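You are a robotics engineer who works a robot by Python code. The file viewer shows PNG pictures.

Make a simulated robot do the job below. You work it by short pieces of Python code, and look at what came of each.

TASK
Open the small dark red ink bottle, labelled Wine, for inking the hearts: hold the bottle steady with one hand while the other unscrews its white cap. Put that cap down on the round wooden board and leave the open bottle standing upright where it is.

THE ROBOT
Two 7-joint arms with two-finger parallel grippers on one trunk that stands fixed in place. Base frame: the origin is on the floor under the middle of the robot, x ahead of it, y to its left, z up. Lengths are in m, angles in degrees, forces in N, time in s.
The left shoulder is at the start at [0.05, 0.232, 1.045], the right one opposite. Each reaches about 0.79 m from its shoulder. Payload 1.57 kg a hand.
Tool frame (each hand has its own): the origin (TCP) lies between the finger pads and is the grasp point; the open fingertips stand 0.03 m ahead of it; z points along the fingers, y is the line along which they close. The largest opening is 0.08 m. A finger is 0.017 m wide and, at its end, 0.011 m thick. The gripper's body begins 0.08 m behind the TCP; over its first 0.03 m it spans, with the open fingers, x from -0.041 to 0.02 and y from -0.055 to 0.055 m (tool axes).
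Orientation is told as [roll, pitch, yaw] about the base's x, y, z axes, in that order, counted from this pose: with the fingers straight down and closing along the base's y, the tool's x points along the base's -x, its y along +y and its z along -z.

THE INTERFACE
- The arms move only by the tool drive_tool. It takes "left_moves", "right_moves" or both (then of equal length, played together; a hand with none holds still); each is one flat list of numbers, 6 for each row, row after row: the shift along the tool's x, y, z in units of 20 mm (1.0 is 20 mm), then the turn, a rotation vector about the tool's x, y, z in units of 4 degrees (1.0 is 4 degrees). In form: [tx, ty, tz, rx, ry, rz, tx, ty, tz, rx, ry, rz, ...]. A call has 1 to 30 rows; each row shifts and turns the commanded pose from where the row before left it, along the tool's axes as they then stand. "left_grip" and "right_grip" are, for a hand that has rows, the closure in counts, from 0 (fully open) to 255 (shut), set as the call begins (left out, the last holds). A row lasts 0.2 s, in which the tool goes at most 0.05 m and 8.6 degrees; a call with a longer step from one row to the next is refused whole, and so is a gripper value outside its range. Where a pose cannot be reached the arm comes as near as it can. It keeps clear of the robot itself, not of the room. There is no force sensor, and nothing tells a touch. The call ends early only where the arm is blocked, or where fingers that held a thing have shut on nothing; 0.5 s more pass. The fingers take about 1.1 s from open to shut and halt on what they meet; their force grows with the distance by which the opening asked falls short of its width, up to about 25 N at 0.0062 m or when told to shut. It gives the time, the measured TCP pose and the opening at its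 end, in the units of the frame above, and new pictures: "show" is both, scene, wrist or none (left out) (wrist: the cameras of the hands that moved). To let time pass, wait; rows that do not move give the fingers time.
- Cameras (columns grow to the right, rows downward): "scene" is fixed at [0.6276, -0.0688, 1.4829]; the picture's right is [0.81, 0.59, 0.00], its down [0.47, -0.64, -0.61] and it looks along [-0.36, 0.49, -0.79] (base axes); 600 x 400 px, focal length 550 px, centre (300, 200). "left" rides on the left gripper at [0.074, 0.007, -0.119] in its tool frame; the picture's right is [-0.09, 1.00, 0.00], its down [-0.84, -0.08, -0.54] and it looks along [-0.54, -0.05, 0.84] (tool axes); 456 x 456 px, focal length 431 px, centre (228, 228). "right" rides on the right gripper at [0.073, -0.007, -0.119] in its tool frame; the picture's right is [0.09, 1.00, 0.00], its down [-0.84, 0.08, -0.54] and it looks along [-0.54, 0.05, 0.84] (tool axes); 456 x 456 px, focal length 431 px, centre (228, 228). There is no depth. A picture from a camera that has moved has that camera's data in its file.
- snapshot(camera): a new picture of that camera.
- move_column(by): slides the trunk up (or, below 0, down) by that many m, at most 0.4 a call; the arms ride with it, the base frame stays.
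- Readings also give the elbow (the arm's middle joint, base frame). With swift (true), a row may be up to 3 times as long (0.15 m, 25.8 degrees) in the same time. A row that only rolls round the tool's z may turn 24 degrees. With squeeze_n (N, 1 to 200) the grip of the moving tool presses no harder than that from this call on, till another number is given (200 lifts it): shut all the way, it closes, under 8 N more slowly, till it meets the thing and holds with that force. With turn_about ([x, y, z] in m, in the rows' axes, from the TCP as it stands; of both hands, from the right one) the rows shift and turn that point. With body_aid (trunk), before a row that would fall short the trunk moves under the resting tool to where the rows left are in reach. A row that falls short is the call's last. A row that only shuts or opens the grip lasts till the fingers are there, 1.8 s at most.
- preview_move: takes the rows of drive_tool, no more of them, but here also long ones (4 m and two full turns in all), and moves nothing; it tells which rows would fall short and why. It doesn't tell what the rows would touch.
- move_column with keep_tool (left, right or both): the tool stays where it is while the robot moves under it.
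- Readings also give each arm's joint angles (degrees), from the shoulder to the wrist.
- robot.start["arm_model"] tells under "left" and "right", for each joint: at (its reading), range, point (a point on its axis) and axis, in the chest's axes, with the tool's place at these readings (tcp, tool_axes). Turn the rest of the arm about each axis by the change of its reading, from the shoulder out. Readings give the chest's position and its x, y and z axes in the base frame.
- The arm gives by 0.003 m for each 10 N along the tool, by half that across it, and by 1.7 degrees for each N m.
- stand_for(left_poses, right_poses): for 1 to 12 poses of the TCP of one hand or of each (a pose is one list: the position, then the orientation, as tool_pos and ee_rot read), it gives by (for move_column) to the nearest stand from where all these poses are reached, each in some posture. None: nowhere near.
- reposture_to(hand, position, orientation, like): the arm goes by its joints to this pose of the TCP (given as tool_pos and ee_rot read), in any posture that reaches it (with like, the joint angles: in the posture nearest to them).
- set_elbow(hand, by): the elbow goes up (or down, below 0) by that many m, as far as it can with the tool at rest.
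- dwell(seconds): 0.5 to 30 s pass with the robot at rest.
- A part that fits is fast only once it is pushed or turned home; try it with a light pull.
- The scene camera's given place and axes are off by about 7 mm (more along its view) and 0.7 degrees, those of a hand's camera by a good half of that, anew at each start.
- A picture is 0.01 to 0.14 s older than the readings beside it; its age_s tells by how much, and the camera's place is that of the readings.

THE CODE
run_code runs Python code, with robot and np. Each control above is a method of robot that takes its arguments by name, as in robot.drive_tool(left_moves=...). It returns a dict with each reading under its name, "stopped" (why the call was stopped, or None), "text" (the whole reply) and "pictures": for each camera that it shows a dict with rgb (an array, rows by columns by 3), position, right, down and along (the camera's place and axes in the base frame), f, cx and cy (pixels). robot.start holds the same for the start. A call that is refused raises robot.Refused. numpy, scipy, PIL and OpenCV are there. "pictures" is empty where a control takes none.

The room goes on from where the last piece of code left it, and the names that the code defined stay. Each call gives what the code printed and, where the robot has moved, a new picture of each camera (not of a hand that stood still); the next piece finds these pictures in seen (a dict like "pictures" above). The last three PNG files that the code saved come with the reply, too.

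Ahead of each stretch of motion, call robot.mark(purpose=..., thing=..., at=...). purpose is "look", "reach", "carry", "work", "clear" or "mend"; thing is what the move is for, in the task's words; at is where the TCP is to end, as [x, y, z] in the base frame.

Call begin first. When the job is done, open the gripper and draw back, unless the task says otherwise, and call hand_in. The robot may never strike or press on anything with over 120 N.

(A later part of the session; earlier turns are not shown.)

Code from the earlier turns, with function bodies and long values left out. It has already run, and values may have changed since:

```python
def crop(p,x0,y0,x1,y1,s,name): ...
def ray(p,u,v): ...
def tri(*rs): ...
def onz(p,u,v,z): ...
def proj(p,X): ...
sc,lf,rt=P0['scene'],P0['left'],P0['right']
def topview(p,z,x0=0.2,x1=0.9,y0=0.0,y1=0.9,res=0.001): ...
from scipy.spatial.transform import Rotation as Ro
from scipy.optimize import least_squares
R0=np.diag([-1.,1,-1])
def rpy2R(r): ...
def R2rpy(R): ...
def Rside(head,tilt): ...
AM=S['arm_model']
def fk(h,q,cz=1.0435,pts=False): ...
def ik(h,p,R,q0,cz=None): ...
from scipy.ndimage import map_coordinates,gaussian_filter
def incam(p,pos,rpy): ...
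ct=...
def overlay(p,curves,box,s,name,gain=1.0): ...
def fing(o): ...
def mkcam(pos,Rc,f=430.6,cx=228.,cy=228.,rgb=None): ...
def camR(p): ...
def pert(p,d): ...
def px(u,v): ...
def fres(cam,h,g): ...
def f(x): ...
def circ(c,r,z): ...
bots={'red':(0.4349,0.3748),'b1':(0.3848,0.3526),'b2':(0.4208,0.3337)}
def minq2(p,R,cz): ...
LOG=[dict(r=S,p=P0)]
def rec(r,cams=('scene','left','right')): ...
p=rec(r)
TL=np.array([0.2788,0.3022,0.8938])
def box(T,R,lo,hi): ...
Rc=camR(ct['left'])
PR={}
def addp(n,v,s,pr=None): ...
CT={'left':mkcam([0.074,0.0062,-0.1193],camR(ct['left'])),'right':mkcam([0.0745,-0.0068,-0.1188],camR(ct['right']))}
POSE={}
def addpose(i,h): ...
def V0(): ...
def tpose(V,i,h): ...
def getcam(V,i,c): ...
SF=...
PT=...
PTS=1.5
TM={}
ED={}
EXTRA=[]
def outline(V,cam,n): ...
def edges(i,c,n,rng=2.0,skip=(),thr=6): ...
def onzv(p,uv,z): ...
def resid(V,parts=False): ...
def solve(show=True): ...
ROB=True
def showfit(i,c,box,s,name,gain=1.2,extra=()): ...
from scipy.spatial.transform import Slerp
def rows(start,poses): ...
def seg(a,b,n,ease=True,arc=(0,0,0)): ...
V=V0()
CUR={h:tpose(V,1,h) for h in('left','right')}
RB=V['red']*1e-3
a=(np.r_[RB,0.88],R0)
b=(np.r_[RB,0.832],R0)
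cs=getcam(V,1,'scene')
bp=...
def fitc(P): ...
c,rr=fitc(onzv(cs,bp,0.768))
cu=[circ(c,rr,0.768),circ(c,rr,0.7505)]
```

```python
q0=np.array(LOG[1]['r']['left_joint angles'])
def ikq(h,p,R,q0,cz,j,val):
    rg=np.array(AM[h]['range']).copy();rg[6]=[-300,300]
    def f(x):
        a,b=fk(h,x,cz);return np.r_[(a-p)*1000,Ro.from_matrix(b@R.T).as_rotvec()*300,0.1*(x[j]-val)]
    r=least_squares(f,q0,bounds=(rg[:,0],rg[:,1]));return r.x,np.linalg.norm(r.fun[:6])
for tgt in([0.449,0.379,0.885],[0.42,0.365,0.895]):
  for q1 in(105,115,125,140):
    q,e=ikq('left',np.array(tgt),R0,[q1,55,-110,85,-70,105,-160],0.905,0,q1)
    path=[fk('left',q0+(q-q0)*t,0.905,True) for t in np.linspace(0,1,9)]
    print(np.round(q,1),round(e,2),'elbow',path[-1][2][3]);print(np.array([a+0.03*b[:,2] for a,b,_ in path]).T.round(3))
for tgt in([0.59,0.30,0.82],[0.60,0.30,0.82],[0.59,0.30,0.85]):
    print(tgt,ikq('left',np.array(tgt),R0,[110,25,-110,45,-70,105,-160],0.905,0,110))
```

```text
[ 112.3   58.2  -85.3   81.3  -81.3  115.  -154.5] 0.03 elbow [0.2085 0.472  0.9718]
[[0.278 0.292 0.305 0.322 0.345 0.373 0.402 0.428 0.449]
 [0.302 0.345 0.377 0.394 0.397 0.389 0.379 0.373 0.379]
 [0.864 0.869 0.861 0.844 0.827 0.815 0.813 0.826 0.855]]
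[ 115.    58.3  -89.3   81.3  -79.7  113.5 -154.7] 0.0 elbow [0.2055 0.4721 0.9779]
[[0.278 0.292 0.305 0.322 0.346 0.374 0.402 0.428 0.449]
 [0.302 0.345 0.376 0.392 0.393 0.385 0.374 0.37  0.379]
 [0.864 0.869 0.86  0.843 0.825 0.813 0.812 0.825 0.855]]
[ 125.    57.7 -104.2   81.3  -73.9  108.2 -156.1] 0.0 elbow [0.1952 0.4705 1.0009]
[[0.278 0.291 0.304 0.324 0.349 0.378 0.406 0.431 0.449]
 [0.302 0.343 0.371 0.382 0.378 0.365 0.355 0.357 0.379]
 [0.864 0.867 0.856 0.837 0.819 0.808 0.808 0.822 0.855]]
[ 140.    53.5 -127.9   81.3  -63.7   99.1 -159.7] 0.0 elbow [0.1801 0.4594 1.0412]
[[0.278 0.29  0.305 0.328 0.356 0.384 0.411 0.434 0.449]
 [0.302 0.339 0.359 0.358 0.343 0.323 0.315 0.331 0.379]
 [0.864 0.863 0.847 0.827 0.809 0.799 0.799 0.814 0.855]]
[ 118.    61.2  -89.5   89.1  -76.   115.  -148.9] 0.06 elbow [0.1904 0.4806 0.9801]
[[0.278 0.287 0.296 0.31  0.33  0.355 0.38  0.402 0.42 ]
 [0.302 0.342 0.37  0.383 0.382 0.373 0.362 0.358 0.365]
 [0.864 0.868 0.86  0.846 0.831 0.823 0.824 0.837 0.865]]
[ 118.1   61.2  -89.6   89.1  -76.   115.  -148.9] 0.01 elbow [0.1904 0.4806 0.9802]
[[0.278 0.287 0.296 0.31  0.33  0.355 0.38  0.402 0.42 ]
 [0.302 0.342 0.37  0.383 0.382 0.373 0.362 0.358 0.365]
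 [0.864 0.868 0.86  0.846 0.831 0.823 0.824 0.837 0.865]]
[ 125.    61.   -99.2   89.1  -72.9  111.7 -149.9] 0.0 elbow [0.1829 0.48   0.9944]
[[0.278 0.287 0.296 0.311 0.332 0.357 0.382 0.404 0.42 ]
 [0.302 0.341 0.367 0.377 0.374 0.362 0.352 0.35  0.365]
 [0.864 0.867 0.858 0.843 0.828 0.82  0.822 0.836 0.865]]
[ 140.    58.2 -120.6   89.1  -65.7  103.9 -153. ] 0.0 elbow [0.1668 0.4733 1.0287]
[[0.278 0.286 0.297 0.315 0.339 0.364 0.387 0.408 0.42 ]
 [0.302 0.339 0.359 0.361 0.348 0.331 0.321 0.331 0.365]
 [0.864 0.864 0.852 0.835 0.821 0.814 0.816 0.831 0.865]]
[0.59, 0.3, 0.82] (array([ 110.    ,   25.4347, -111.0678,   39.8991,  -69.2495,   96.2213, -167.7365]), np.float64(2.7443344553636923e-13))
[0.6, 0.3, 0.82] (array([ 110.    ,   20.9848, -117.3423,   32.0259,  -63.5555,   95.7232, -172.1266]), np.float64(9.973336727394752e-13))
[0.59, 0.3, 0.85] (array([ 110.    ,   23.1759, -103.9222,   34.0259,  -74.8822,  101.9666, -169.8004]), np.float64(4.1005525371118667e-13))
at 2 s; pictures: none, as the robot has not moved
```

```python
for tgt in([0.37,0.345,0.91],[0.38,0.35,0.92]):
  for q1 in(130,135,140,145):
    q,e=ikq('left',np.array(tgt),rpy2R([0,0,-8]),[q1,55,-110,85,-70,105,-160],0.905,0,q1)
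    path=[fk('left',q0+(q-q0)*t,0.905,True) for t in np.linspace(0,1,9)]
    print(np.round(q,1),round(e,2),'elbow',path[-1][2][3]);print(np.array([np.r_[a+0.03*b[:,2],(a+0.03*b[:,2])[2]-abs(b[2,1])*0.052] for a,b,_ in path]).T.round(3))
```

```text
[ 130.    65.3  -97.8  100.4  -67.3  114.8 -149. ] 0.0 elbow [0.1596 0.4914 0.9937]
[[0.278 0.28  0.283 0.292 0.307 0.325 0.343 0.359 0.37 ]
 [0.302 0.338 0.359 0.365 0.36  0.348 0.337 0.335 0.345]
 [0.864 0.867 0.86  0.848 0.839 0.835 0.84  0.855 0.88 ]
 [0.864 0.862 0.849 0.832 0.82  0.817 0.825 0.846 0.88 ]]
[ 135.    64.9 -104.2  100.4  -65.9  112.7 -150. ] 0.0 elbow [0.1541 0.4906 1.0024]
[[0.278 0.28  0.283 0.293 0.309 0.327 0.345 0.36  0.37 ]
 [0.302 0.338 0.358 0.362 0.355 0.342 0.331 0.33  0.345]
 [0.864 0.866 0.859 0.847 0.837 0.834 0.839 0.854 0.88 ]
 [0.864 0.861 0.847 0.83  0.817 0.815 0.823 0.845 0.88 ]]
[ 140.    64.2 -110.6  100.4  -64.5  110.6 -151. ] 0.0 elbow [0.1484 0.4892 1.0115]
[[0.278 0.279 0.283 0.294 0.31  0.329 0.347 0.362 0.37 ]
 [0.302 0.337 0.356 0.358 0.349 0.334 0.324 0.326 0.345]
 [0.864 0.866 0.857 0.845 0.835 0.833 0.838 0.853 0.88 ]
 [0.864 0.86  0.844 0.827 0.814 0.812 0.822 0.844 0.88 ]]
[ 145.    63.3 -117.2  100.4  -62.9  108.4 -152.2] 0.0 elbow [0.1425 0.4871 1.0214]
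[[0.278 0.279 0.284 0.295 0.313 0.332 0.349 0.363 0.37 ]
 [0.302 0.337 0.354 0.354 0.342 0.326 0.315 0.32  0.345]
 [0.864 0.865 0.856 0.843 0.834 0.832 0.837 0.852 0.88 ]
 [0.864 0.858 0.842 0.823 0.811 0.81  0.82  0.843 0.88 ]]
[ 131.9   63.3 -100.    96.3  -67.4  115.  -151.6] 0.01 elbow [0.1636 0.4864 1.0026]
[[0.278 0.281 0.286 0.296 0.313 0.334 0.353 0.37  0.38 ]
 [0.302 0.339 0.361 0.367 0.362 0.35  0.339 0.337 0.35 ]
 [0.864 0.868 0.861 0.85  0.84  0.838 0.844 0.861 0.89 ]
 [0.864 0.862 0.849 0.832 0.82  0.818 0.828 0.851 0.89 ]]
[ 135.    63.  -104.1   96.3  -66.4  113.7 -152.2] 0.0 elbow [0.16   0.4858 1.0083]
[[0.278 0.281 0.286 0.297 0.315 0.335 0.354 0.37  0.38 ]
 [0.302 0.339 0.36  0.365 0.358 0.345 0.335 0.334 0.35 ]
 [0.864 0.868 0.86  0.848 0.839 0.837 0.843 0.86  0.89 ]
 [0.864 0.861 0.848 0.831 0.819 0.816 0.827 0.851 0.89 ]]
[ 140.    62.3 -110.8   96.3  -64.7  111.4 -153.4] 0.0 elbow [0.1539 0.4842 1.018 ]
[[0.278 0.281 0.286 0.298 0.317 0.337 0.356 0.372 0.38 ]
 [0.302 0.338 0.358 0.361 0.352 0.337 0.327 0.329 0.35 ]
 [0.864 0.867 0.859 0.846 0.837 0.835 0.842 0.86  0.89 ]
 [0.864 0.86  0.845 0.827 0.815 0.814 0.825 0.85  0.89 ]]
[ 145.    61.3 -117.6   96.3  -62.8  109.  -154.6] 0.0 elbow [0.1476 0.4818 1.0285]
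[[0.278 0.281 0.287 0.3   0.319 0.339 0.358 0.373 0.38 ]
 [0.302 0.338 0.356 0.356 0.344 0.328 0.318 0.323 0.35 ]
 [0.864 0.866 0.857 0.844 0.835 0.834 0.841 0.859 0.89 ]
 [0.864 0.859 0.842 0.824 0.812 0.811 0.823 0.848 0.89 ]]
at 2 s; pictures: none, as the robot has not moved
```

```python
robot.mark(purpose='reach',thing='white cap of the Wine bottle',at=[0.37,0.345,0.91])
r=robot.reposture_to(hand='left',position=[0.37,0.345,0.91],orientation=[0,0,-8],like=[138,64.5,-108,100.4,-65,111.4,-150.6])
p=rec(r);addpose(2,'left')
showfit(2,'left',(150,100,400,350),4,'a.png')
```

```text
2 clock: 7.2
left_tool_pos: [0.3702, 0.3461, 0.9098]
left_ee_rot: [0.2, 0.0, -8.0]
left_opening: 0.0798
left_joint angles: [137.5, 64.6, -107.2, 100.4, -65.2, 111.9, -150.4]
left_elbow: [0.1506, 0.4908, 1.0055]
right_tool_pos: [0.4077, 0.0494, 0.8487]
right_ee_rot: [-0.1, 0.1, 0.0]
right_opening: 0.0799
right_joint angles: [107.3, 1.2, -81.9, 76.3, -74.8, 101.9, -102.1]
right_elbow: [0.3308, -0.2189, 0.9962]
trunk travel left (down, up): [-0.073, 0.369]
chest position: [0.0001, 0.0005, 0.9046]
chest axes: [[1.0, 0.0, 0.0], [0.0, 1.0, 0.0001], [0.0, -0.0001, 1.0]]
at 7 s; pictures: scene, left, a.png
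```

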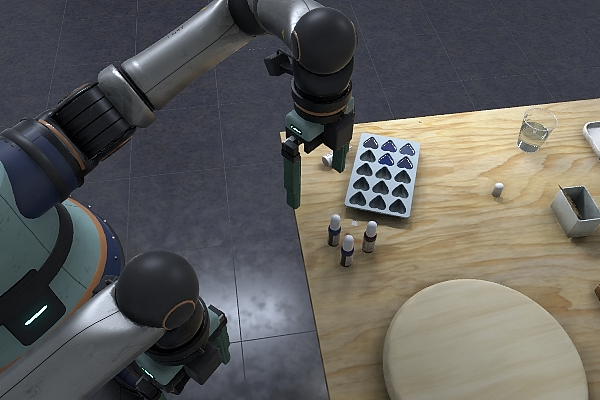

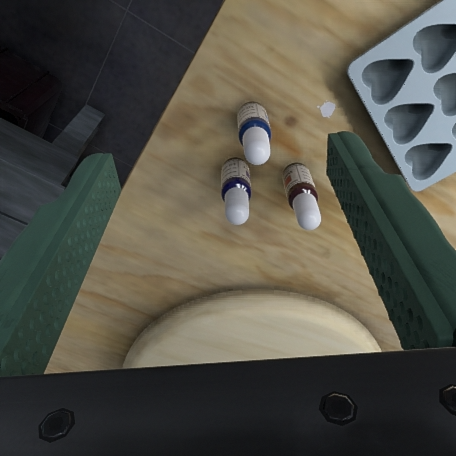

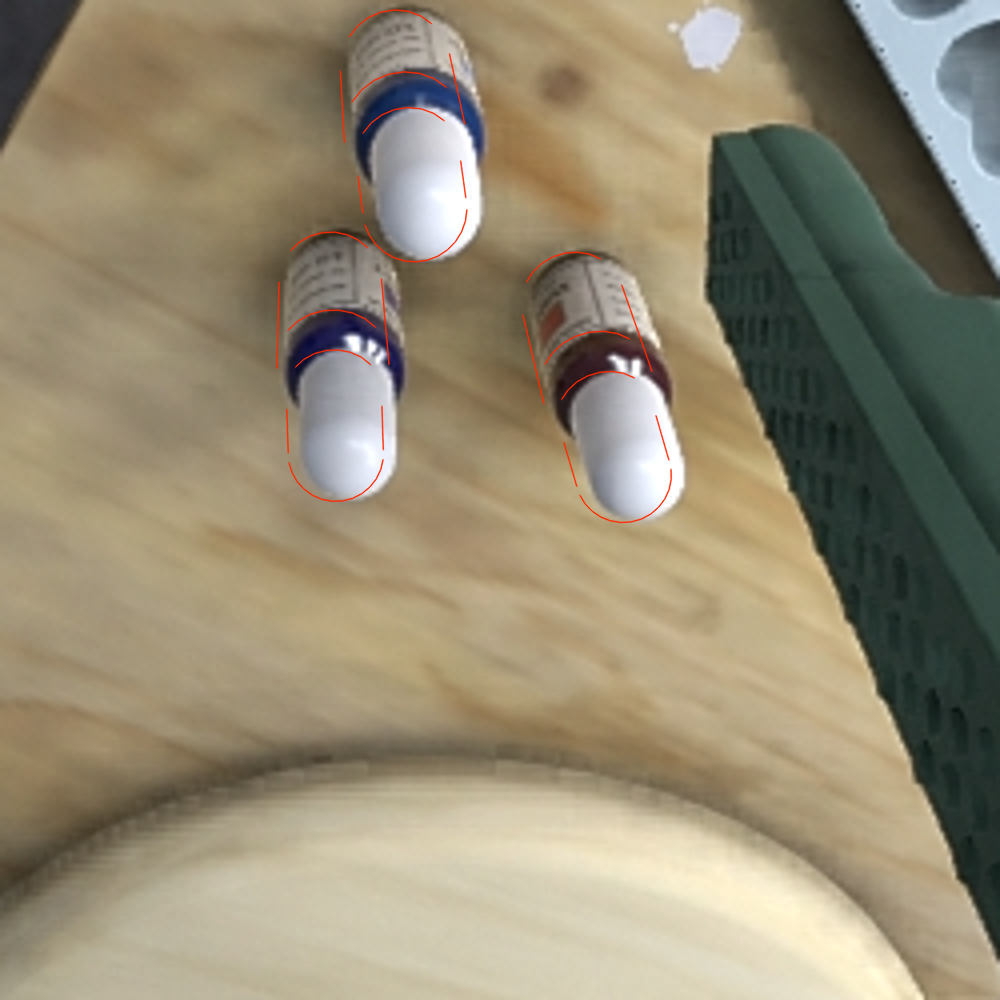

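```python
def refresh_poses():
    for h in('left','right'):
        cs=[incam(L['p'][h],np.array(L['r'][h+'_tool_pos']),L['r'][h+'_ee_rot']) for L in LOG]
        mp=np.mean([c['position'] for c in cs],0);mR=Ro.from_matrix([camR(c) for c in cs]).mean().as_matrix()
        for i,L in enumerate(LOG):
            c=L['p'][h];R1=rpy2R(L['r'][h+'_ee_rot']);R2=camR(c)@mR.T;R=Ro.from_matrix([R1,R2]).mean().as_matrix()
            POSE[i,h]=(0.4*np.array(L['r'][h+'_tool_pos'])+0.6*(np.array(c['position'])-R@mp),R)
refresh_poses()
SF.append((2,'left',(-1,1),(0,0)));SF.pop()
for it in range(3):
    for n in bots: edges(2,'left',n,[4,2,1.5][it])
    solve(it==2)
V=V0();CUR={'left':tpose(V,2,'left'),'right':tpose(V,1,'right')}
RB=V['red']*1e-3;ZT=V['zt'][0]*1e-3;d=V['red']-V['b2'];HD=np.degrees(np.arctan2(d[1],d[0]));print(HD,np.linalg.norm(d))
hv=np.array([np.cos(np.radians(HD)),np.sin(np.radians(HD)),0])
R=Rside(HD,22);g=np.r_[RB,ZT+0.0335]-0.022*R[:,2]
pre=(g-0.07*hv+[0,0,0.04],R)
for tip in(0.049,0.052,0.056):
    a=(np.r_[RB,0.875],rpy2R([0,0,-8]));b=(np.r_[RB,ZT+tip+0.03],a[1])
    pr=seg(CUR['right'],pre,8)+seg(pre,(g,R),4)+[(g,R)]*17
    pl=[CUR['left']]*8+seg(CUR['left'],a,4)+seg(a,b,3)+[(b[0],rpy2R([0,0,-8+23.5*k])) for k in range(1,15)]
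    print(tip,robot.preview_move(right_moves=rows(CUR['right'],pr),left_moves=rows(CUR['left'],pl))['text'])
```

```text
scene [  7.16   3.74 -10.18   0.4   -0.32  -0.3 ] +- [3.48 3.36 3.37 0.2  0.2  0.21]
left [-3.04  3.16 -3.8  -0.03 -0.86  0.26] +- [0.5  0.27 1.07 0.06 0.11 0.11]
right [-2.84 -0.62  6.07  0.03  0.04  0.31] +- [0.48 0.28 1.08 0.06 0.12 0.13]
fg [ 8.26 41.12 29.85] +- [0.07 0.24 0.68]
zt [750.28] +- [1.41]
red [449.3 380.3] +- [0.92 0.62]
b1 [399.01 358.2 ] +- [0.71 0.53]
b2 [435.05 338.54] +- [0.85 0.53]
sh [ 9.37  7.63  7.22 42.   60.71 31.34 36.  ] +- [0.07 0.11 0.07 0.36 0.42 0.28 0.01]
{'fleft': (12, 0.75), 'fright': (12, 0.68), 'sf': (12, 0.7), 'pt': (18, 0.37), ('ed', 0, 'scene', 'red'): (70, 0.4), ('ed', 0, 'scene', 'b1'): (68, 0.6), ('ed', 0, 'scene', 'b2'): (69, 0.9), ('ed', 0, 'left', 'red'): (65, 0.7), ('ed', 0, 'left', 'b1'): (68, 0.67), ('ed', 0, 'left', 'b2'): (63, 0.64), ('ed', 1, 'left', 'red'): (32, 0.33), ('ed', 1, 'left', 'b1'): (69, 0.66), ('ed', 1, 'left', 'b2'): (65, 0.54), ('ed', 2, 'left', 'red'): (69, 0.72), ('ed', 2, 'left', 'b1'): (70, 0.79), ('ed', 2, 'left', 'b2'): (65, 0.77)}
71.15001362051304 44.12010876705427
0.049 every row is in reach
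0.052 every row is in reach
0.056 every row is in reach
at 7 s; pictures: scene
```

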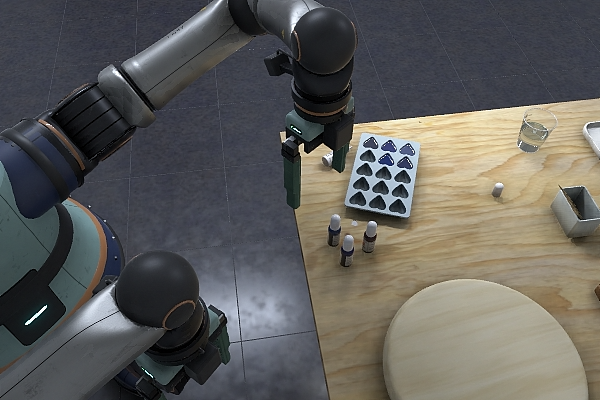

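```python
TILT=22
R=Rside(HD,TILT);g=np.r_[RB,ZT+0.0335]-0.022*R[:,2]
pre=(g-0.09*R[:,2],R)
robot.mark(purpose='reach',thing='dark red Wine ink bottle',at=[float(v) for v in g])
r=robot.drive_tool(right_moves=rows(CUR['right'],seg(CUR['right'],pre,16)),right_grip=178)
CUR['right']=pre;print(pre[0],R2rpy(R))
p=rec(r);addpose(3,'right');refresh_poses()
V=V0();T,Rt=tpose(V,3,'right');fg=[T+np.array(c)@Rt.T for c in fing(r['right_opening']+0.0022)]
showfit(3,'right',(100,0,400,300),4,'a.png',extra=fg)
showfit(3,'scene',(270,200,400,330),8,'b.png',extra=fg)
```

```text
[0.4158 0.282  0.8257] [  0.   -68.    71.15]
3 clock: 10.8
left_tool_pos: [0.3702, 0.3461, 0.9098]
left_ee_rot: [0.2, 0.0, -8.0]
left_opening: 0.0798
left_joint angles: [137.4, 64.6, -107.1, 100.5, -65.3, 111.8, -150.3]
left_elbow: [0.1506, 0.4908, 1.0055]
right_tool_pos: [0.415, 0.2813, 0.8241]
right_ee_rot: [-1.2, -68.1, 72.1]
right_opening: 0.0243
right_joint angles: [89.8, -4.6, -90.2, 87.4, -132.1, 29.9, -134.4]
right_elbow: [0.3421, -0.1881, 0.9015]
right joints allow a turn about the tool's z of: [140.0, -100.0]
trunk travel left (down, up): [-0.073, 0.369]
chest position: [0.0001, 0.0005, 0.9046]
chest axes: [[1.0, 0.0, 0.0], [0.0, 1.0, 0.0001], [0.0, -0.0001, 1.0]]
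at 11 s; pictures: scene, right, a.png, b.png
```

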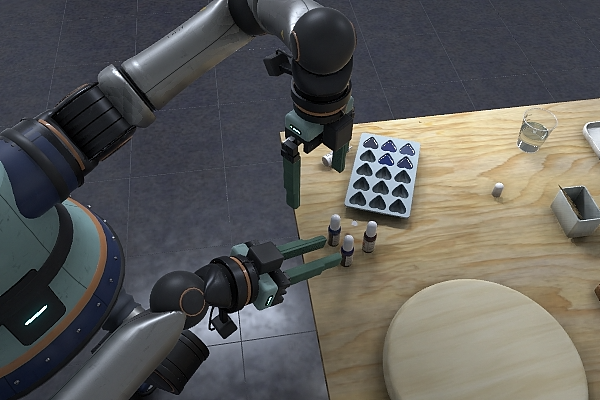

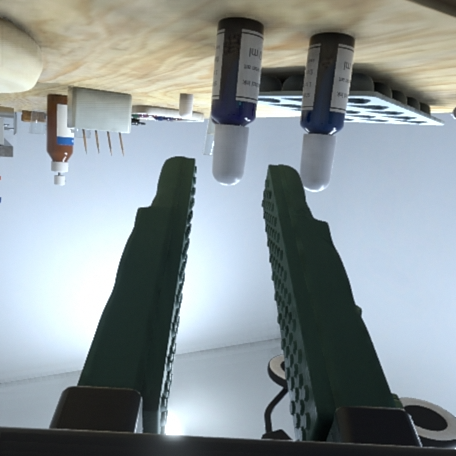

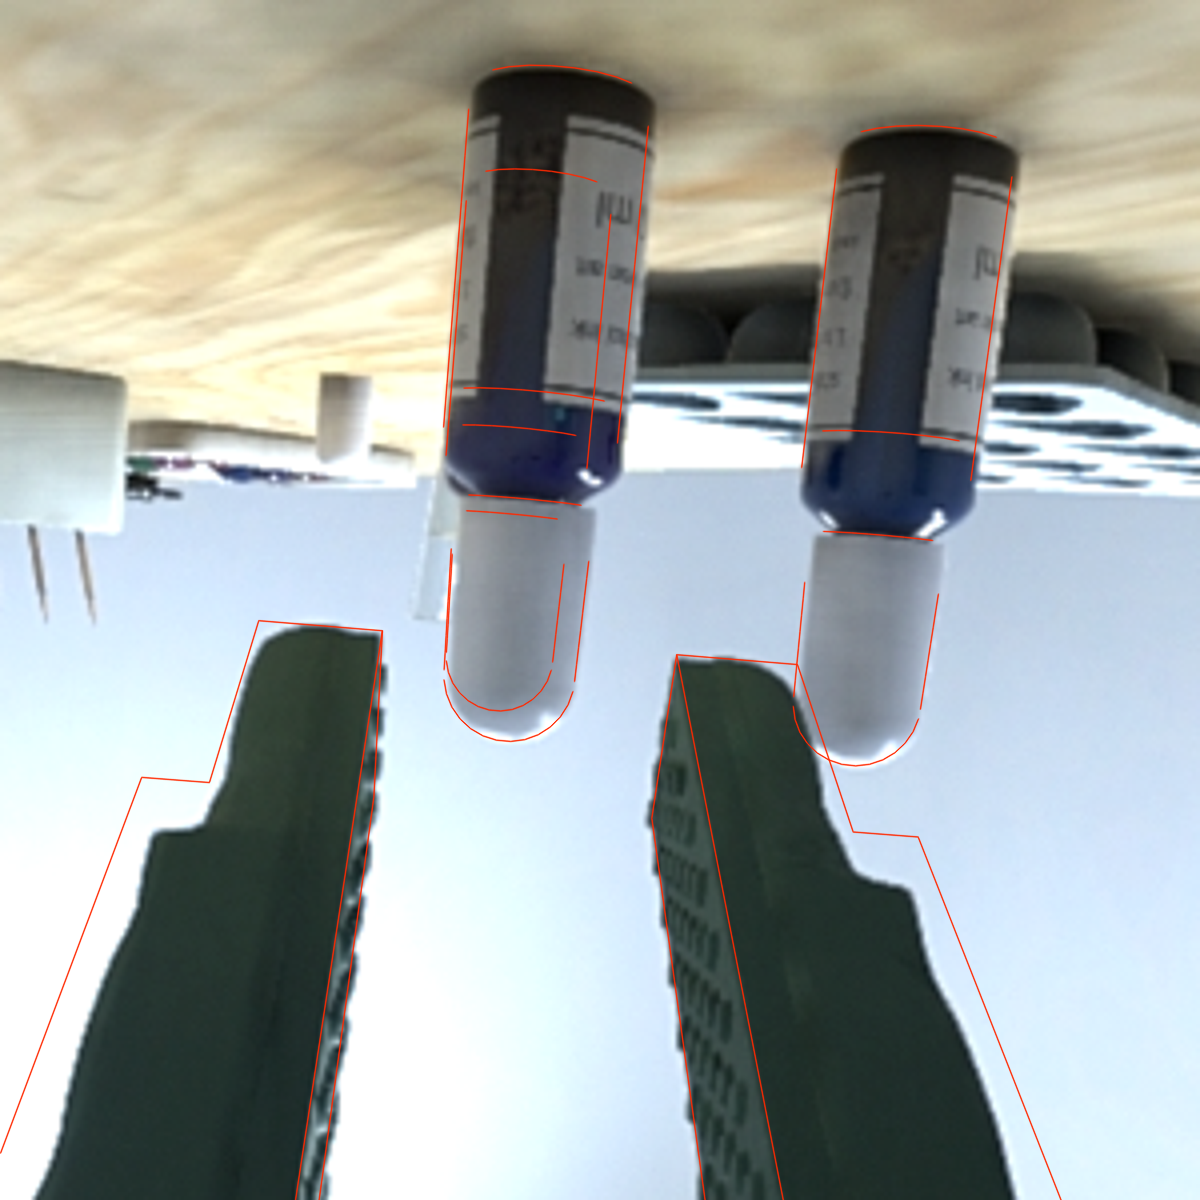

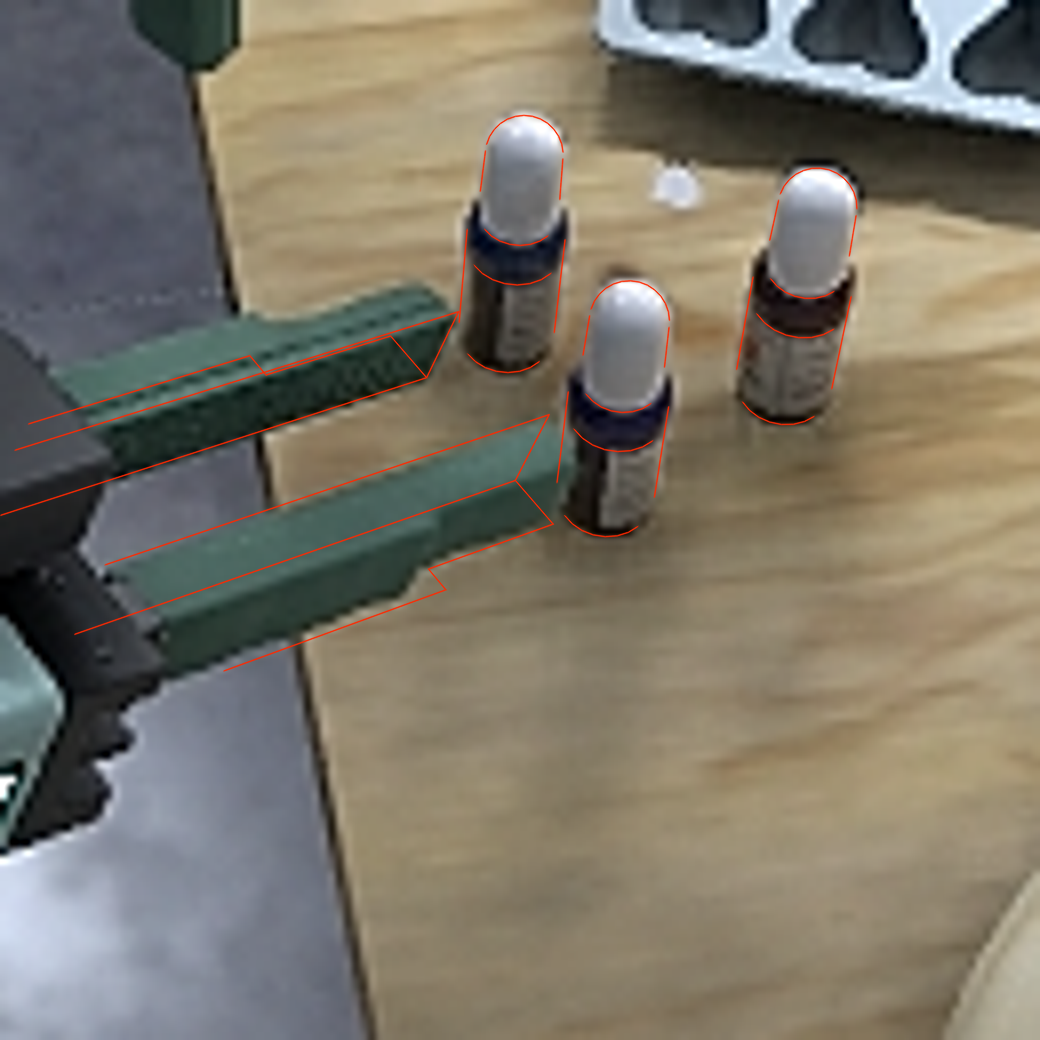

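```python
def fx(V,cam):
    k=pert(CT['right'],V['right']);w,o,zt=V['fg']*1e-3;o=o-0.04+0.0243/2
    return np.r_[proj(k,[w,-o,zt])-[100+380/4,632/4],proj(k,[w,o,zt])-[100+677/4,658/4],proj(k,[-w,o,zt])-[100+652/4,825/4]]/0.5
EXTRA.append(fx)
SF+= [(3,'right',(-1,1),(270+458/8,200+315/8)),(3,'right',(1,1),(270+427/8,200+378/8)),(3,'right',(-1,-1),(270+549/8,200+419/8))]
for it in range(2):
    for n in('b1','b2'): edges(3,'right',n,[3,1.5][it],skip=('lab',))
    solve(it==1)
V=V0();RB=V['red']*1e-3;ZT=V['zt'][0]*1e-3;d=V['red']-V['b2'];HD=np.degrees(np.arctan2(d[1],d[0]));print(HD,np.linalg.norm(d))
hv=np.array([np.cos(np.radians(HD)),np.sin(np.radians(HD)),0]);lv=np.array([-hv[1],hv[0],0])
print('b1 back/lateral',(V['b1']-V['red'])@hv[:2],(V['b1']-V['red'])@lv[:2])
T,Rt=tpose(V,3,'right');print('right est',T,'cmd',CUR['right'][0],'rot err',np.degrees(Ro.from_matrix(Rt@CUR['right'][1].T).as_rotvec()))
print('fk',fk('right',r['right_joint angles'],0.905)[0])
print('left est',tpose(V,2,'left')[0],R2rpy(tpose(V,2,'left')[1]))
showfit(3,'right',(190,0,370,200),6,'a.png',extra=[circ(V['b2']*1e-3,0.0095,ZT+0.038)])
c=np.array([0.675,0.301])
overlay(getcam(V,3,'right'),[circ(c,0.126,ZT),circ(c,0.134,ZT+0.014),circ(c,0.126,ZT+0.028)],(0,0,120,130),8,'b.png')
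showfit(3,'left',(0,0,456,456),2,'c.png')
```

```text
scene [  6.78   3.31 -11.02   0.48  -0.34  -0.31] +- [3.02 2.89 2.5  0.18 0.19 0.19]
left [-2.82  3.14 -3.9  -0.04 -0.9   0.25] +- [0.29 0.25 0.74 0.06 0.09 0.11]
right [-2.66 -0.74  5.88  0.01  0.02  0.27] +- [0.3  0.22 0.72 0.06 0.11 0.09]
fg [ 8.29 41.21 29.91] +- [0.06 0.12 0.53]
zt [750.79] +- [0.71]
red [449.33 380.6 ] +- [0.55 0.52]
b1 [399.07 358.49] +- [0.45 0.45]
b2 [435.11 338.83] +- [0.5  0.47]
sh [ 9.55  7.7   7.15 41.82 60.23 31.22 36.  ] +- [0.05 0.08 0.05 0.17 0.23 0.2  0.01]
{'fleft': (12, 0.75), 'fright': (12, 0.72), 'sf': (18, 0.57), 'pt': (18, 0.38), ('ed', 0, 'scene', 'red'): (70, 0.43), ('ed', 0, 'scene', 'b1'): (68, 0.64), ('ed', 0, 'scene', 'b2'): (69, 0.94), ('ed', 0, 'left', 'red'): (65, 0.73), ('ed', 0, 'left', 'b1'): (68, 0.74), ('ed', 0, 'left', 'b2'): (63, 0.68), ('ed', 1, 'left', 'red'): (32, 0.34), ('ed', 1, 'left', 'b1'): (69, 0.75), ('ed', 1, 'left', 'b2'): (65, 0.59), ('ed', 2, 'left', 'red'): (69, 0.72), ('ed', 2, 'left', 'b1'): (70, 0.73), ('ed', 2, 'left', 'b2'): (65, 0.75), ('ed', 3, 'right', 'b1'): (56, 0.9), ('ed', 3, 'right', 'b2'): (62, 0.72), ('x', 0): (6, 1.7)}
71.19221064998534 44.11939250130476
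b1 back/lateral -37.12794641049647 40.45552352569207
right est [0.4155 0.2816 0.8255] cmd [0.4158 0.282  0.8257] rot err [-0.0663 -0.4356 -0.1433]
fk [0.4156 0.2811 0.8243]
left est [0.3701 0.3454 0.9096] [ 0.1416 -0.008  -8.0038]
Traceback (most recent call last):
  File "code17", line 19, in <module>
    showfit(3,'left',(0,0,456,456),2,'c.png')
    ~~~~~~~^^^^^^^^^^^^^^^^^^^^^^^^^^^^^^^^^^
  File "code10", line 92, in showfit
    V=V0();cam=getcam(V,i,c);overlay(cam,[x for n in bots for x in outline(V,cam,n).values()]+list(extra),box,s,name,gain)
               ~~~~~~^^^^^^^
  File "code10", line 28, in getcam
    k=pert(CT[c],V[c]);pos,R=tpose(V,i,c);q=mkcam(pos+R@k['position'],R@camR(k))
                             ~~~~~^^^^^^^
  File "code10", line 24, in tpose
    pos,R=POSE[i,h];d=V['T',i,h];return pos+d[:3]*1e-3,Ro.from_rotvec(np.radians(d[3:])).as_matrix()@R
                      ~^^^^^^^^^
KeyError: ('T', 3, 'left')
at 11 s; pictures: a.png, b.png
```

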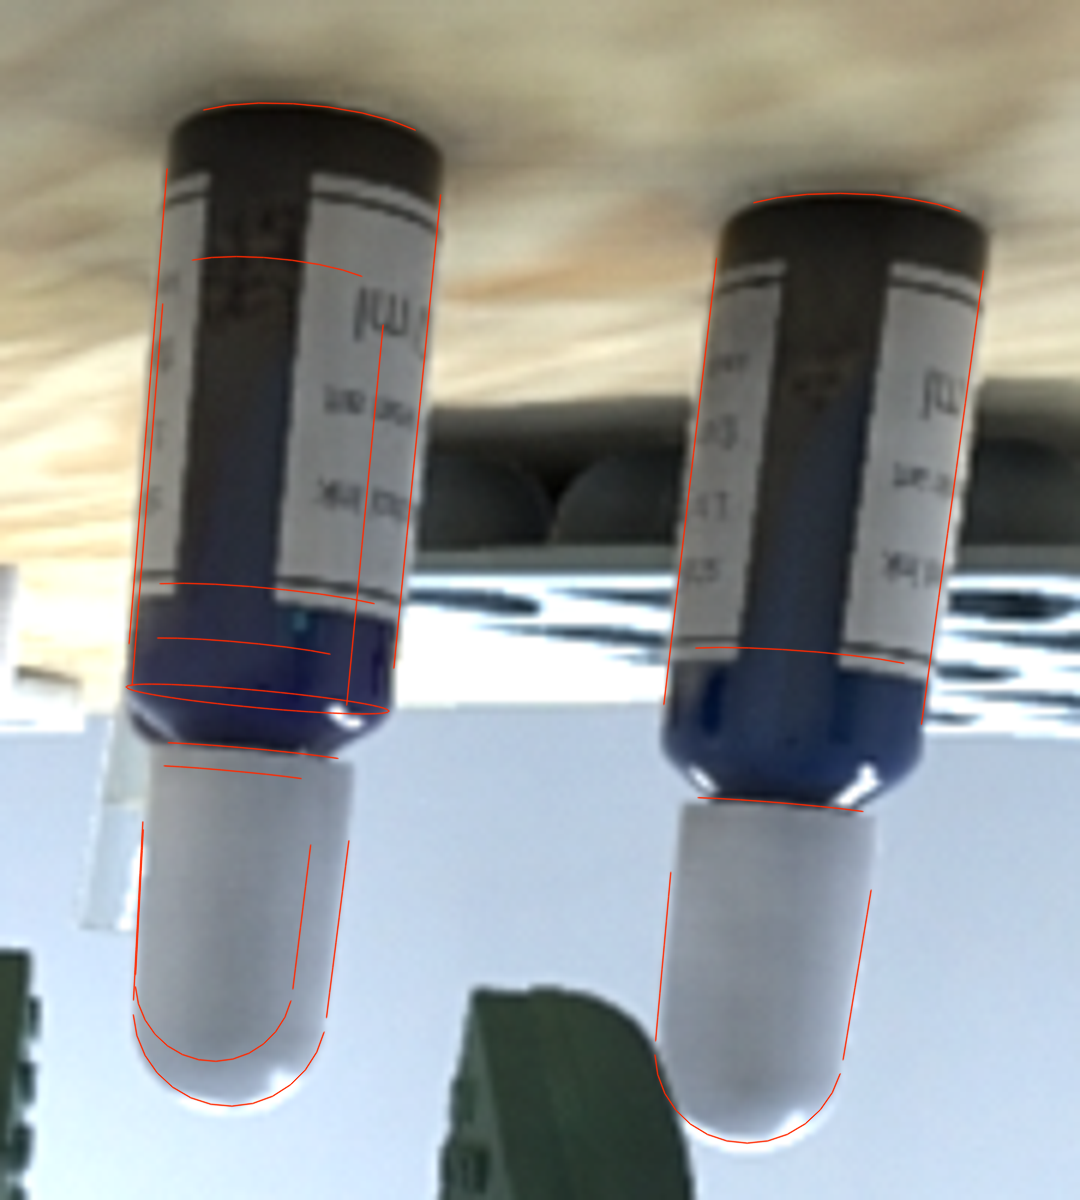

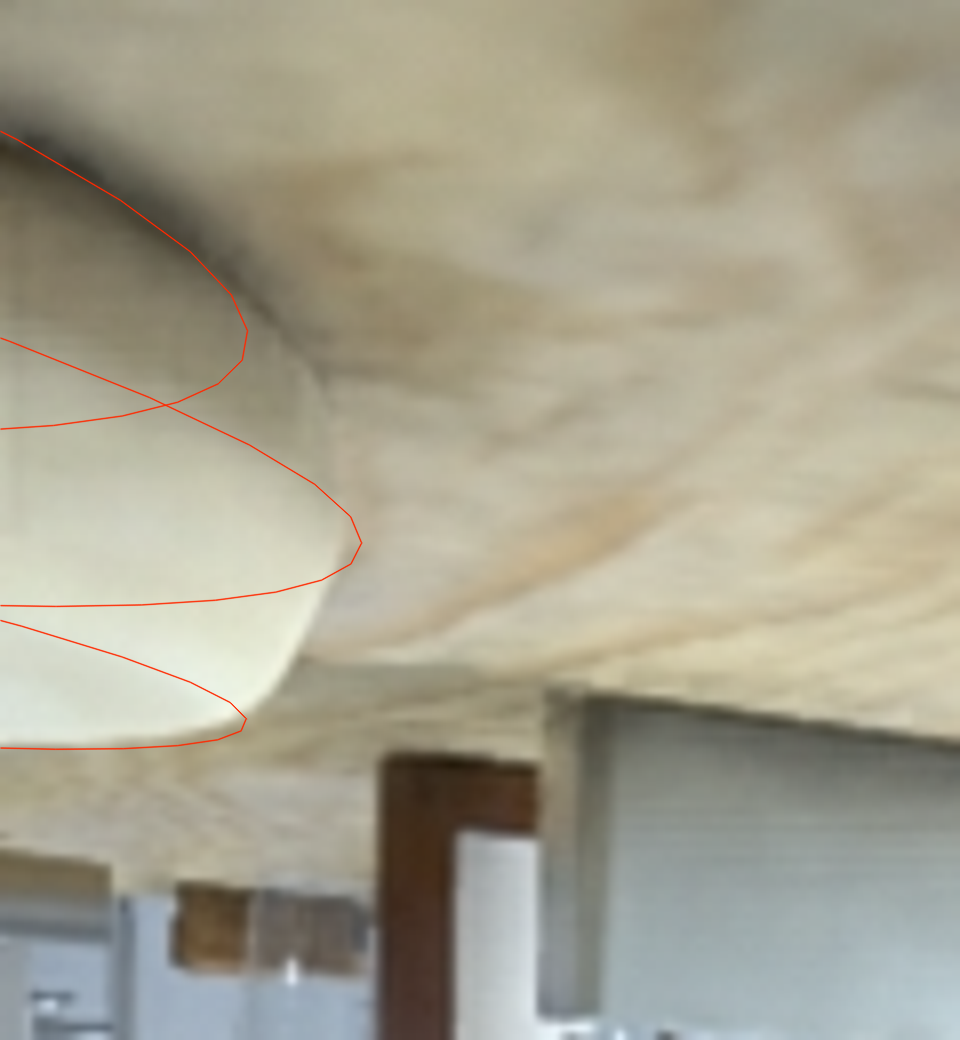

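```python
CUR['right']=(T+[0,-0.0001,-0.0003],Rt);CUR['left']=tpose(V,2,'left')
R=Rside(HD,TILT);g=np.r_[RB,ZT+0.0333]-0.0215*R[:,2]
a=(np.r_[RB,0.862],rpy2R([0,0,-8]))
rr_=rows(CUR['right'],seg(CUR['right'],(g,R),12));ll=rows(CUR['left'],seg(CUR['left'],a,12,arc=(0,0,0.008)))
pv=robot.preview_move(right_moves=rr_,left_moves=ll)['text'];print(pv)
if pv.startswith('every row'):
    robot.mark(purpose='reach',thing='dark red Wine ink bottle',at=[float(v) for v in g])
    r=robot.drive_tool(right_moves=rr_,left_moves=ll,left_grip=190)
    CUR={'right':(g,R),'left':a};print(g,a[0])
    p=rec(r);addpose(4,'right');addpose(4,'left');refresh_poses()
    def fgs(i):
        V=V0();o=[]
        for h in('left','right'):
            T,Rt=tpose(V,i,h);o+=[T+np.array(c)@Rt.T for c in fing(LOG[i]['r'][h+'_opening']+0.0022)[:2]]
        return o
    showfit(4,'right',(100,0,400,300),3,'a.png')
    showfit(4,'scene',(290,170,420,300),8,'b.png',extra=fgs(4))
    showfit(4,'left',(30,0,330,250),4,'c.png',1.4)
```

```text
every row is in reach
[0.4429 0.3617 0.7921] [0.4493 0.3806 0.862 ]
4 clock: 13.7
left_tool_pos: [0.4499, 0.38, 0.8613]
left_ee_rot: [0.2, 0.1, -8.0]
left_opening: 0.021
left_joint angles: [125.8, 58.9, -109.1, 84.0, -73.3, 104.0, -163.9]
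left_elbow: [0.1914, 0.4757, 0.9974]
right_tool_pos: [0.4421, 0.3617, 0.7917]
right_ee_rot: [0.8, -68.0, 70.4]
right_opening: 0.0243
right_joint angles: [90.1, -23.0, -97.9, 57.7, -114.5, 17.7, -148.5]
right_elbow: [0.3103, -0.1004, 0.9036]
left joints allow a turn about the tool's z of: [10.0, -340.0]
right joints allow a turn about the tool's z of: [340.0, -30.0]
trunk travel left (down, up): [-0.073, 0.369]
chest position: [0.0001, 0.0005, 0.9046]
chest axes: [[1.0, 0.0, 0.0], [0.0, 1.0, 0.0001], [0.0, -0.0001, 1.0]]
at 14 s; pictures: scene, right, left, a.png, b.png, c.png
```

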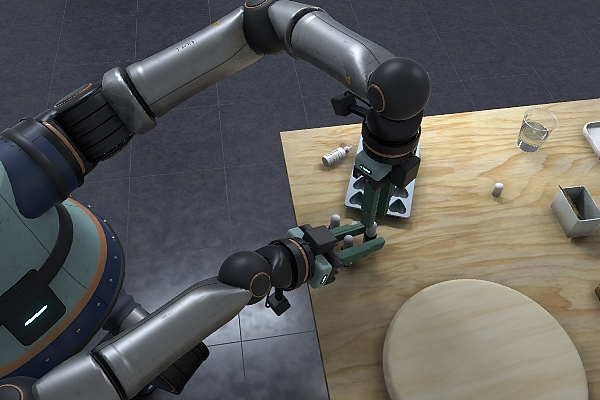

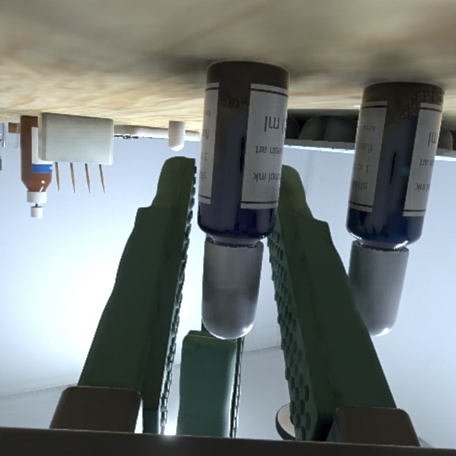

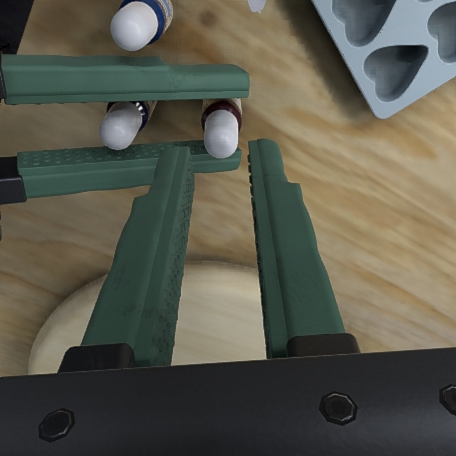

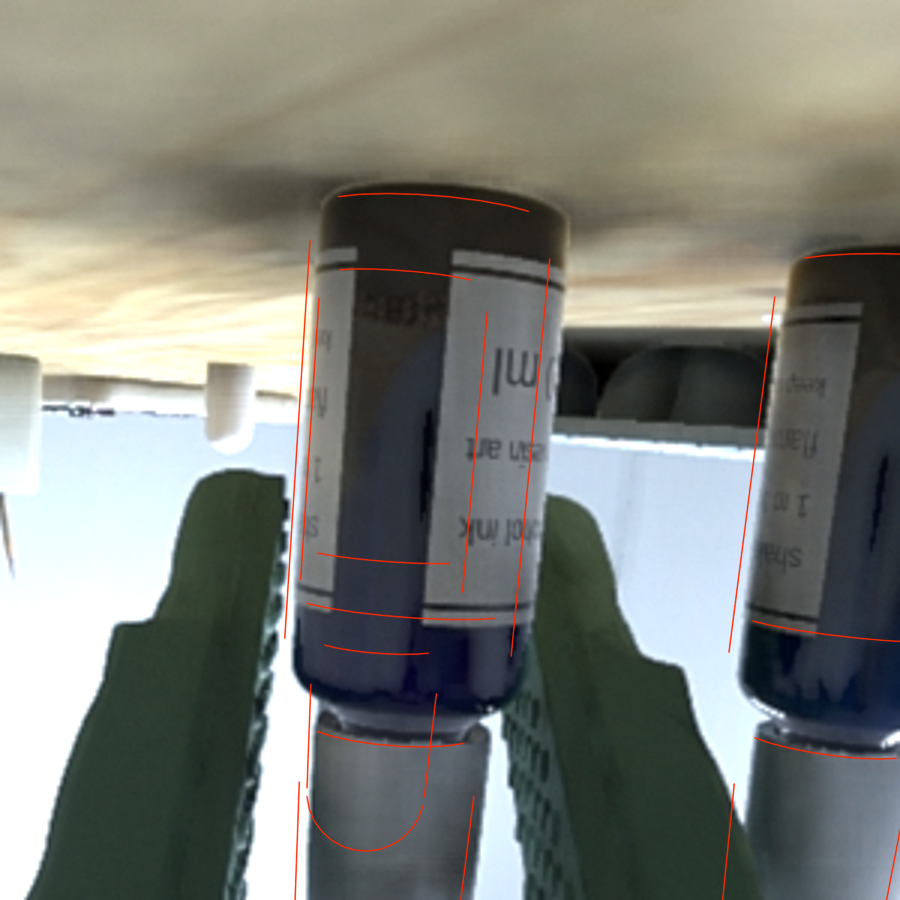

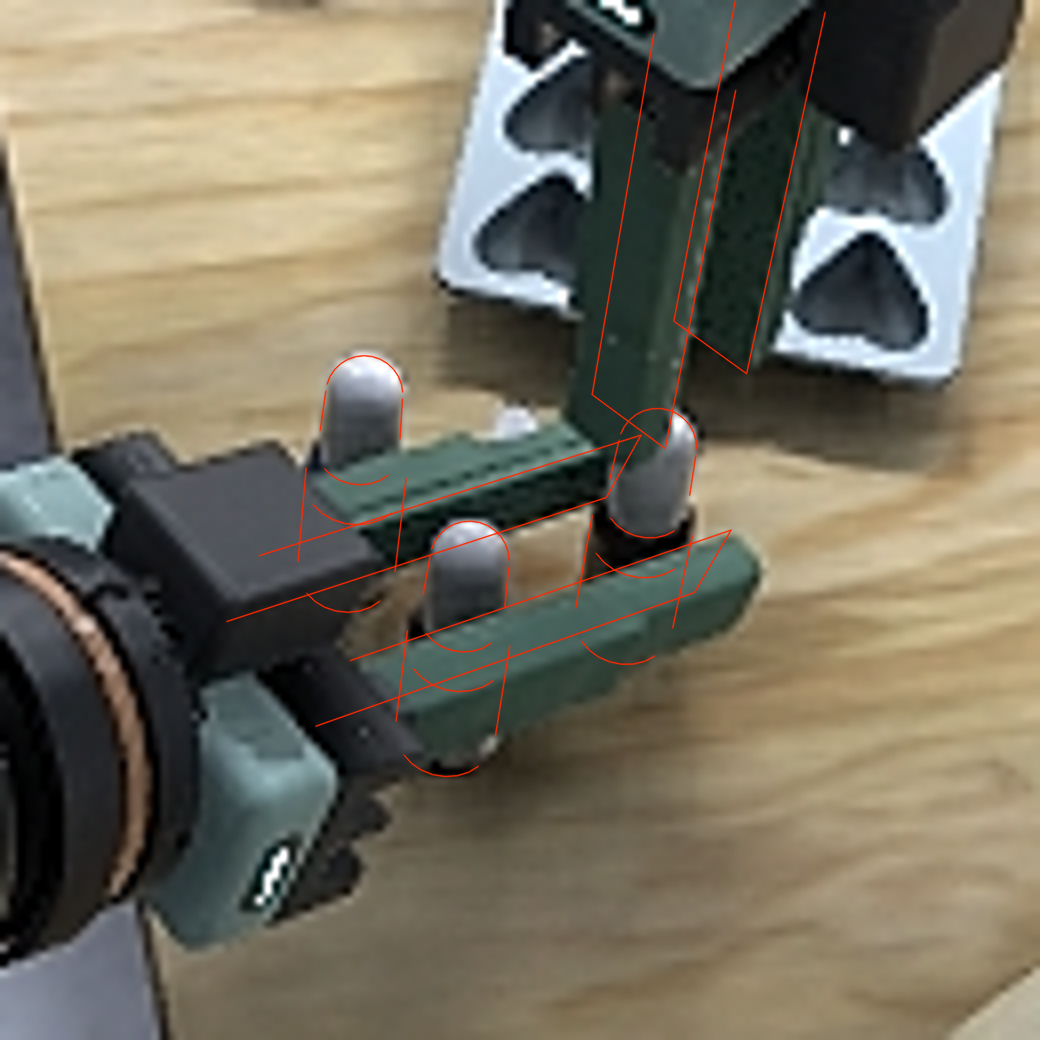

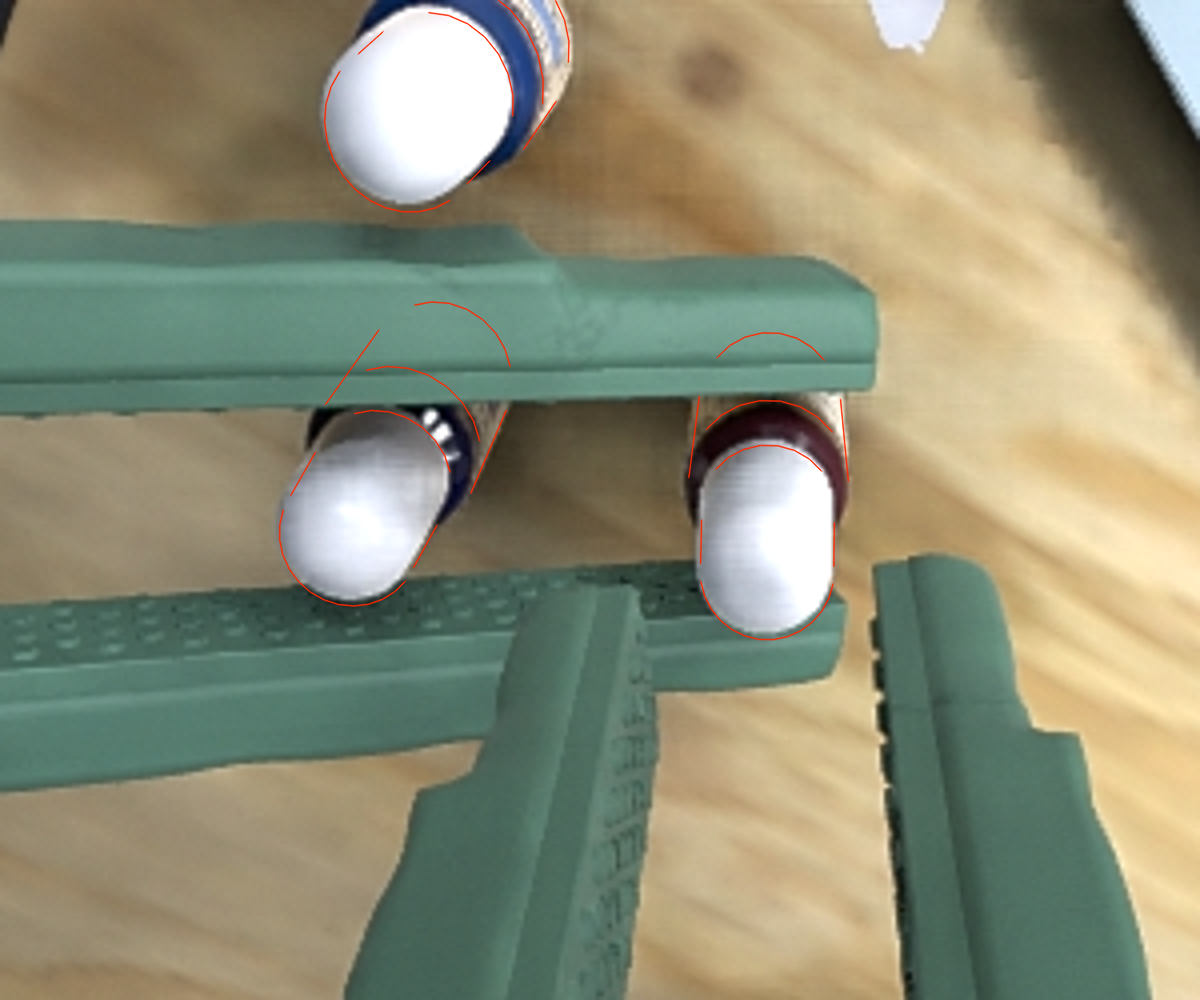

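```python
def fx2(V,cam):
    k=pert(CT['left'],V['left']);w,o0,zt=V['fg']*1e-3;o=o0-0.04+0.021/2
    r=list(proj(k,[w,-o,zt])-[30+636/4,590/4])+list(proj(k,[w,o,zt])-[30+875/4,567/4])
    T,Rt=tpose(V,4,'right');c=cam(4,'left');o=o0-0.04+0.0243/2
    r+=list(proj(c,T+Rt@[-w,o,zt])-[30+873/4,388/4])+list(proj(c,T+Rt@[-w,-o,zt])-[30+846/4,602/4])
    for s,uv in((1,[30,414/4]),(-1,[30,673/4])):
        a=proj(c,T+Rt@[-w,s*o,zt]);b=proj(c,T+Rt@[-w,s*o,-.05]);d=(b-a)/np.linalg.norm(b-a);r.append(d[0]*(uv-a)[1]-d[1]*(uv-a)[0])
    return np.array(r)/0.5
EXTRA.append(fx2)
SF+=[(4,'right',(-1,-1),(290+731/8,170+531/8)),(4,'left',(-1,1),(290+747/8,170+373/8))]
for it in range(3):
    edges(4,'right','b2',[8,3,1.5][it],skip=('lab','capb'));edges(4,'right','b1',[8,3,1.5][it],skip=('lab','capb','dome','cap'))
    for n in bots: edges(4,'left',n,[3,2,1.5][it],skip=('base','body','lab') if n!='red' else ('base',))
    solve(it==2)
V=V0()
def rel(i):
    V=V0();ZT=V['zt'][0]*1e-3
    T,Rt=tpose(V,i,'right');print('right',T,'red',Rt.T@(np.r_[V['red']*1e-3,ZT+0.033]-T)*1000,'b2',Rt.T@(np.r_[V['b2']*1e-3,ZT+0.0385]-T)*1000,'roll',np.degrees(Rt[2,1]))
    T,Rt=tpose(V,i,'left');print('left',T,R2rpy(Rt),'red dome',Rt.T@(np.r_[V['red']*1e-3,ZT+0.06]-T)*1000)
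rel(4)
showfit(4,'right',(130,40,456,366),3,'a.png',extra=fgs(4))
showfit(4,'left',(30,0,330,250),4,'c.png',1.2,extra=fgs(4))
```

```text
scene [  6.01   3.09 -10.37   0.43  -0.34  -0.4 ] +- [3.02 2.73 2.25 0.18 0.19 0.19]
left [-3.48  3.02 -3.65 -0.05 -0.77  0.23] +- [0.24 0.21 0.62 0.05 0.08 0.09]
right [-3.28 -0.86  6.8  -0.01  0.01  0.2 ] +- [0.25 0.19 0.59 0.06 0.1  0.07]
fg [ 8.22 40.91 29.48] +- [0.05 0.08 0.46]
zt [750.47] +- [0.51]
red [449.04 380.51] +- [0.37 0.38]
b1 [398.9  358.47] +- [0.33 0.35]
b2 [434.84 338.85] +- [0.34 0.36]
sh [ 9.68  7.68  7.17 41.81 60.29 31.38 36.  ] +- [0.03 0.05 0.04 0.14 0.17 0.18 0.01]
{'fleft': (12, 0.86), 'fright': (12, 0.86), 'sf': (22, 0.86), 'pt': (18, 0.37), ('ed', 0, 'scene', 'red'): (70, 0.44), ('ed', 0, 'scene', 'b1'): (68, 0.65), ('ed', 0, 'scene', 'b2'): (69, 0.96), ('ed', 0, 'left', 'red'): (65, 0.78), ('ed', 0, 'left', 'b1'): (68, 0.79), ('ed', 0, 'left', 'b2'): (63, 0.72), ('ed', 1, 'left', 'red'): (32, 0.33), ('ed', 1, 'left', 'b1'): (69, 0.81), ('ed', 1, 'left', 'b2'): (65, 0.64), ('ed', 2, 'left', 'red'): (69, 0.78), ('ed', 2, 'left', 'b1'): (70, 0.71), ('ed', 2, 'left', 'b2'): (65, 0.76), ('ed', 3, 'right', 'b1'): (56, 0.94), ('ed', 3, 'right', 'b2'): (62, 0.67), ('ed', 4, 'right', 'b2'): (52, 0.94), ('ed', 4, 'right', 'b1'): (22, 0.7), ('ed', 4, 'left', 'red'): (59, 0.61), ('ed', 4, 'left', 'b1'): (36, 0.48), ('ed', 4, 'left', 'b2'): (34, 0.65), ('x', 0): (6, 1.79), ('x', 1): (10, 1.22)}
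right [0.4426 0.3624 0.7927] red [ 1.3745 -0.327  21.2692] b2 [ 12.7826  -0.3417 -21.5896] roll 0.3048025322356906
left [0.4497 0.3802 0.8613] [ 0.1602  0.0268 -7.9906] red dome [ 0.6862  0.0242 50.8311]
at 14 s; pictures: a.png, c.png
```

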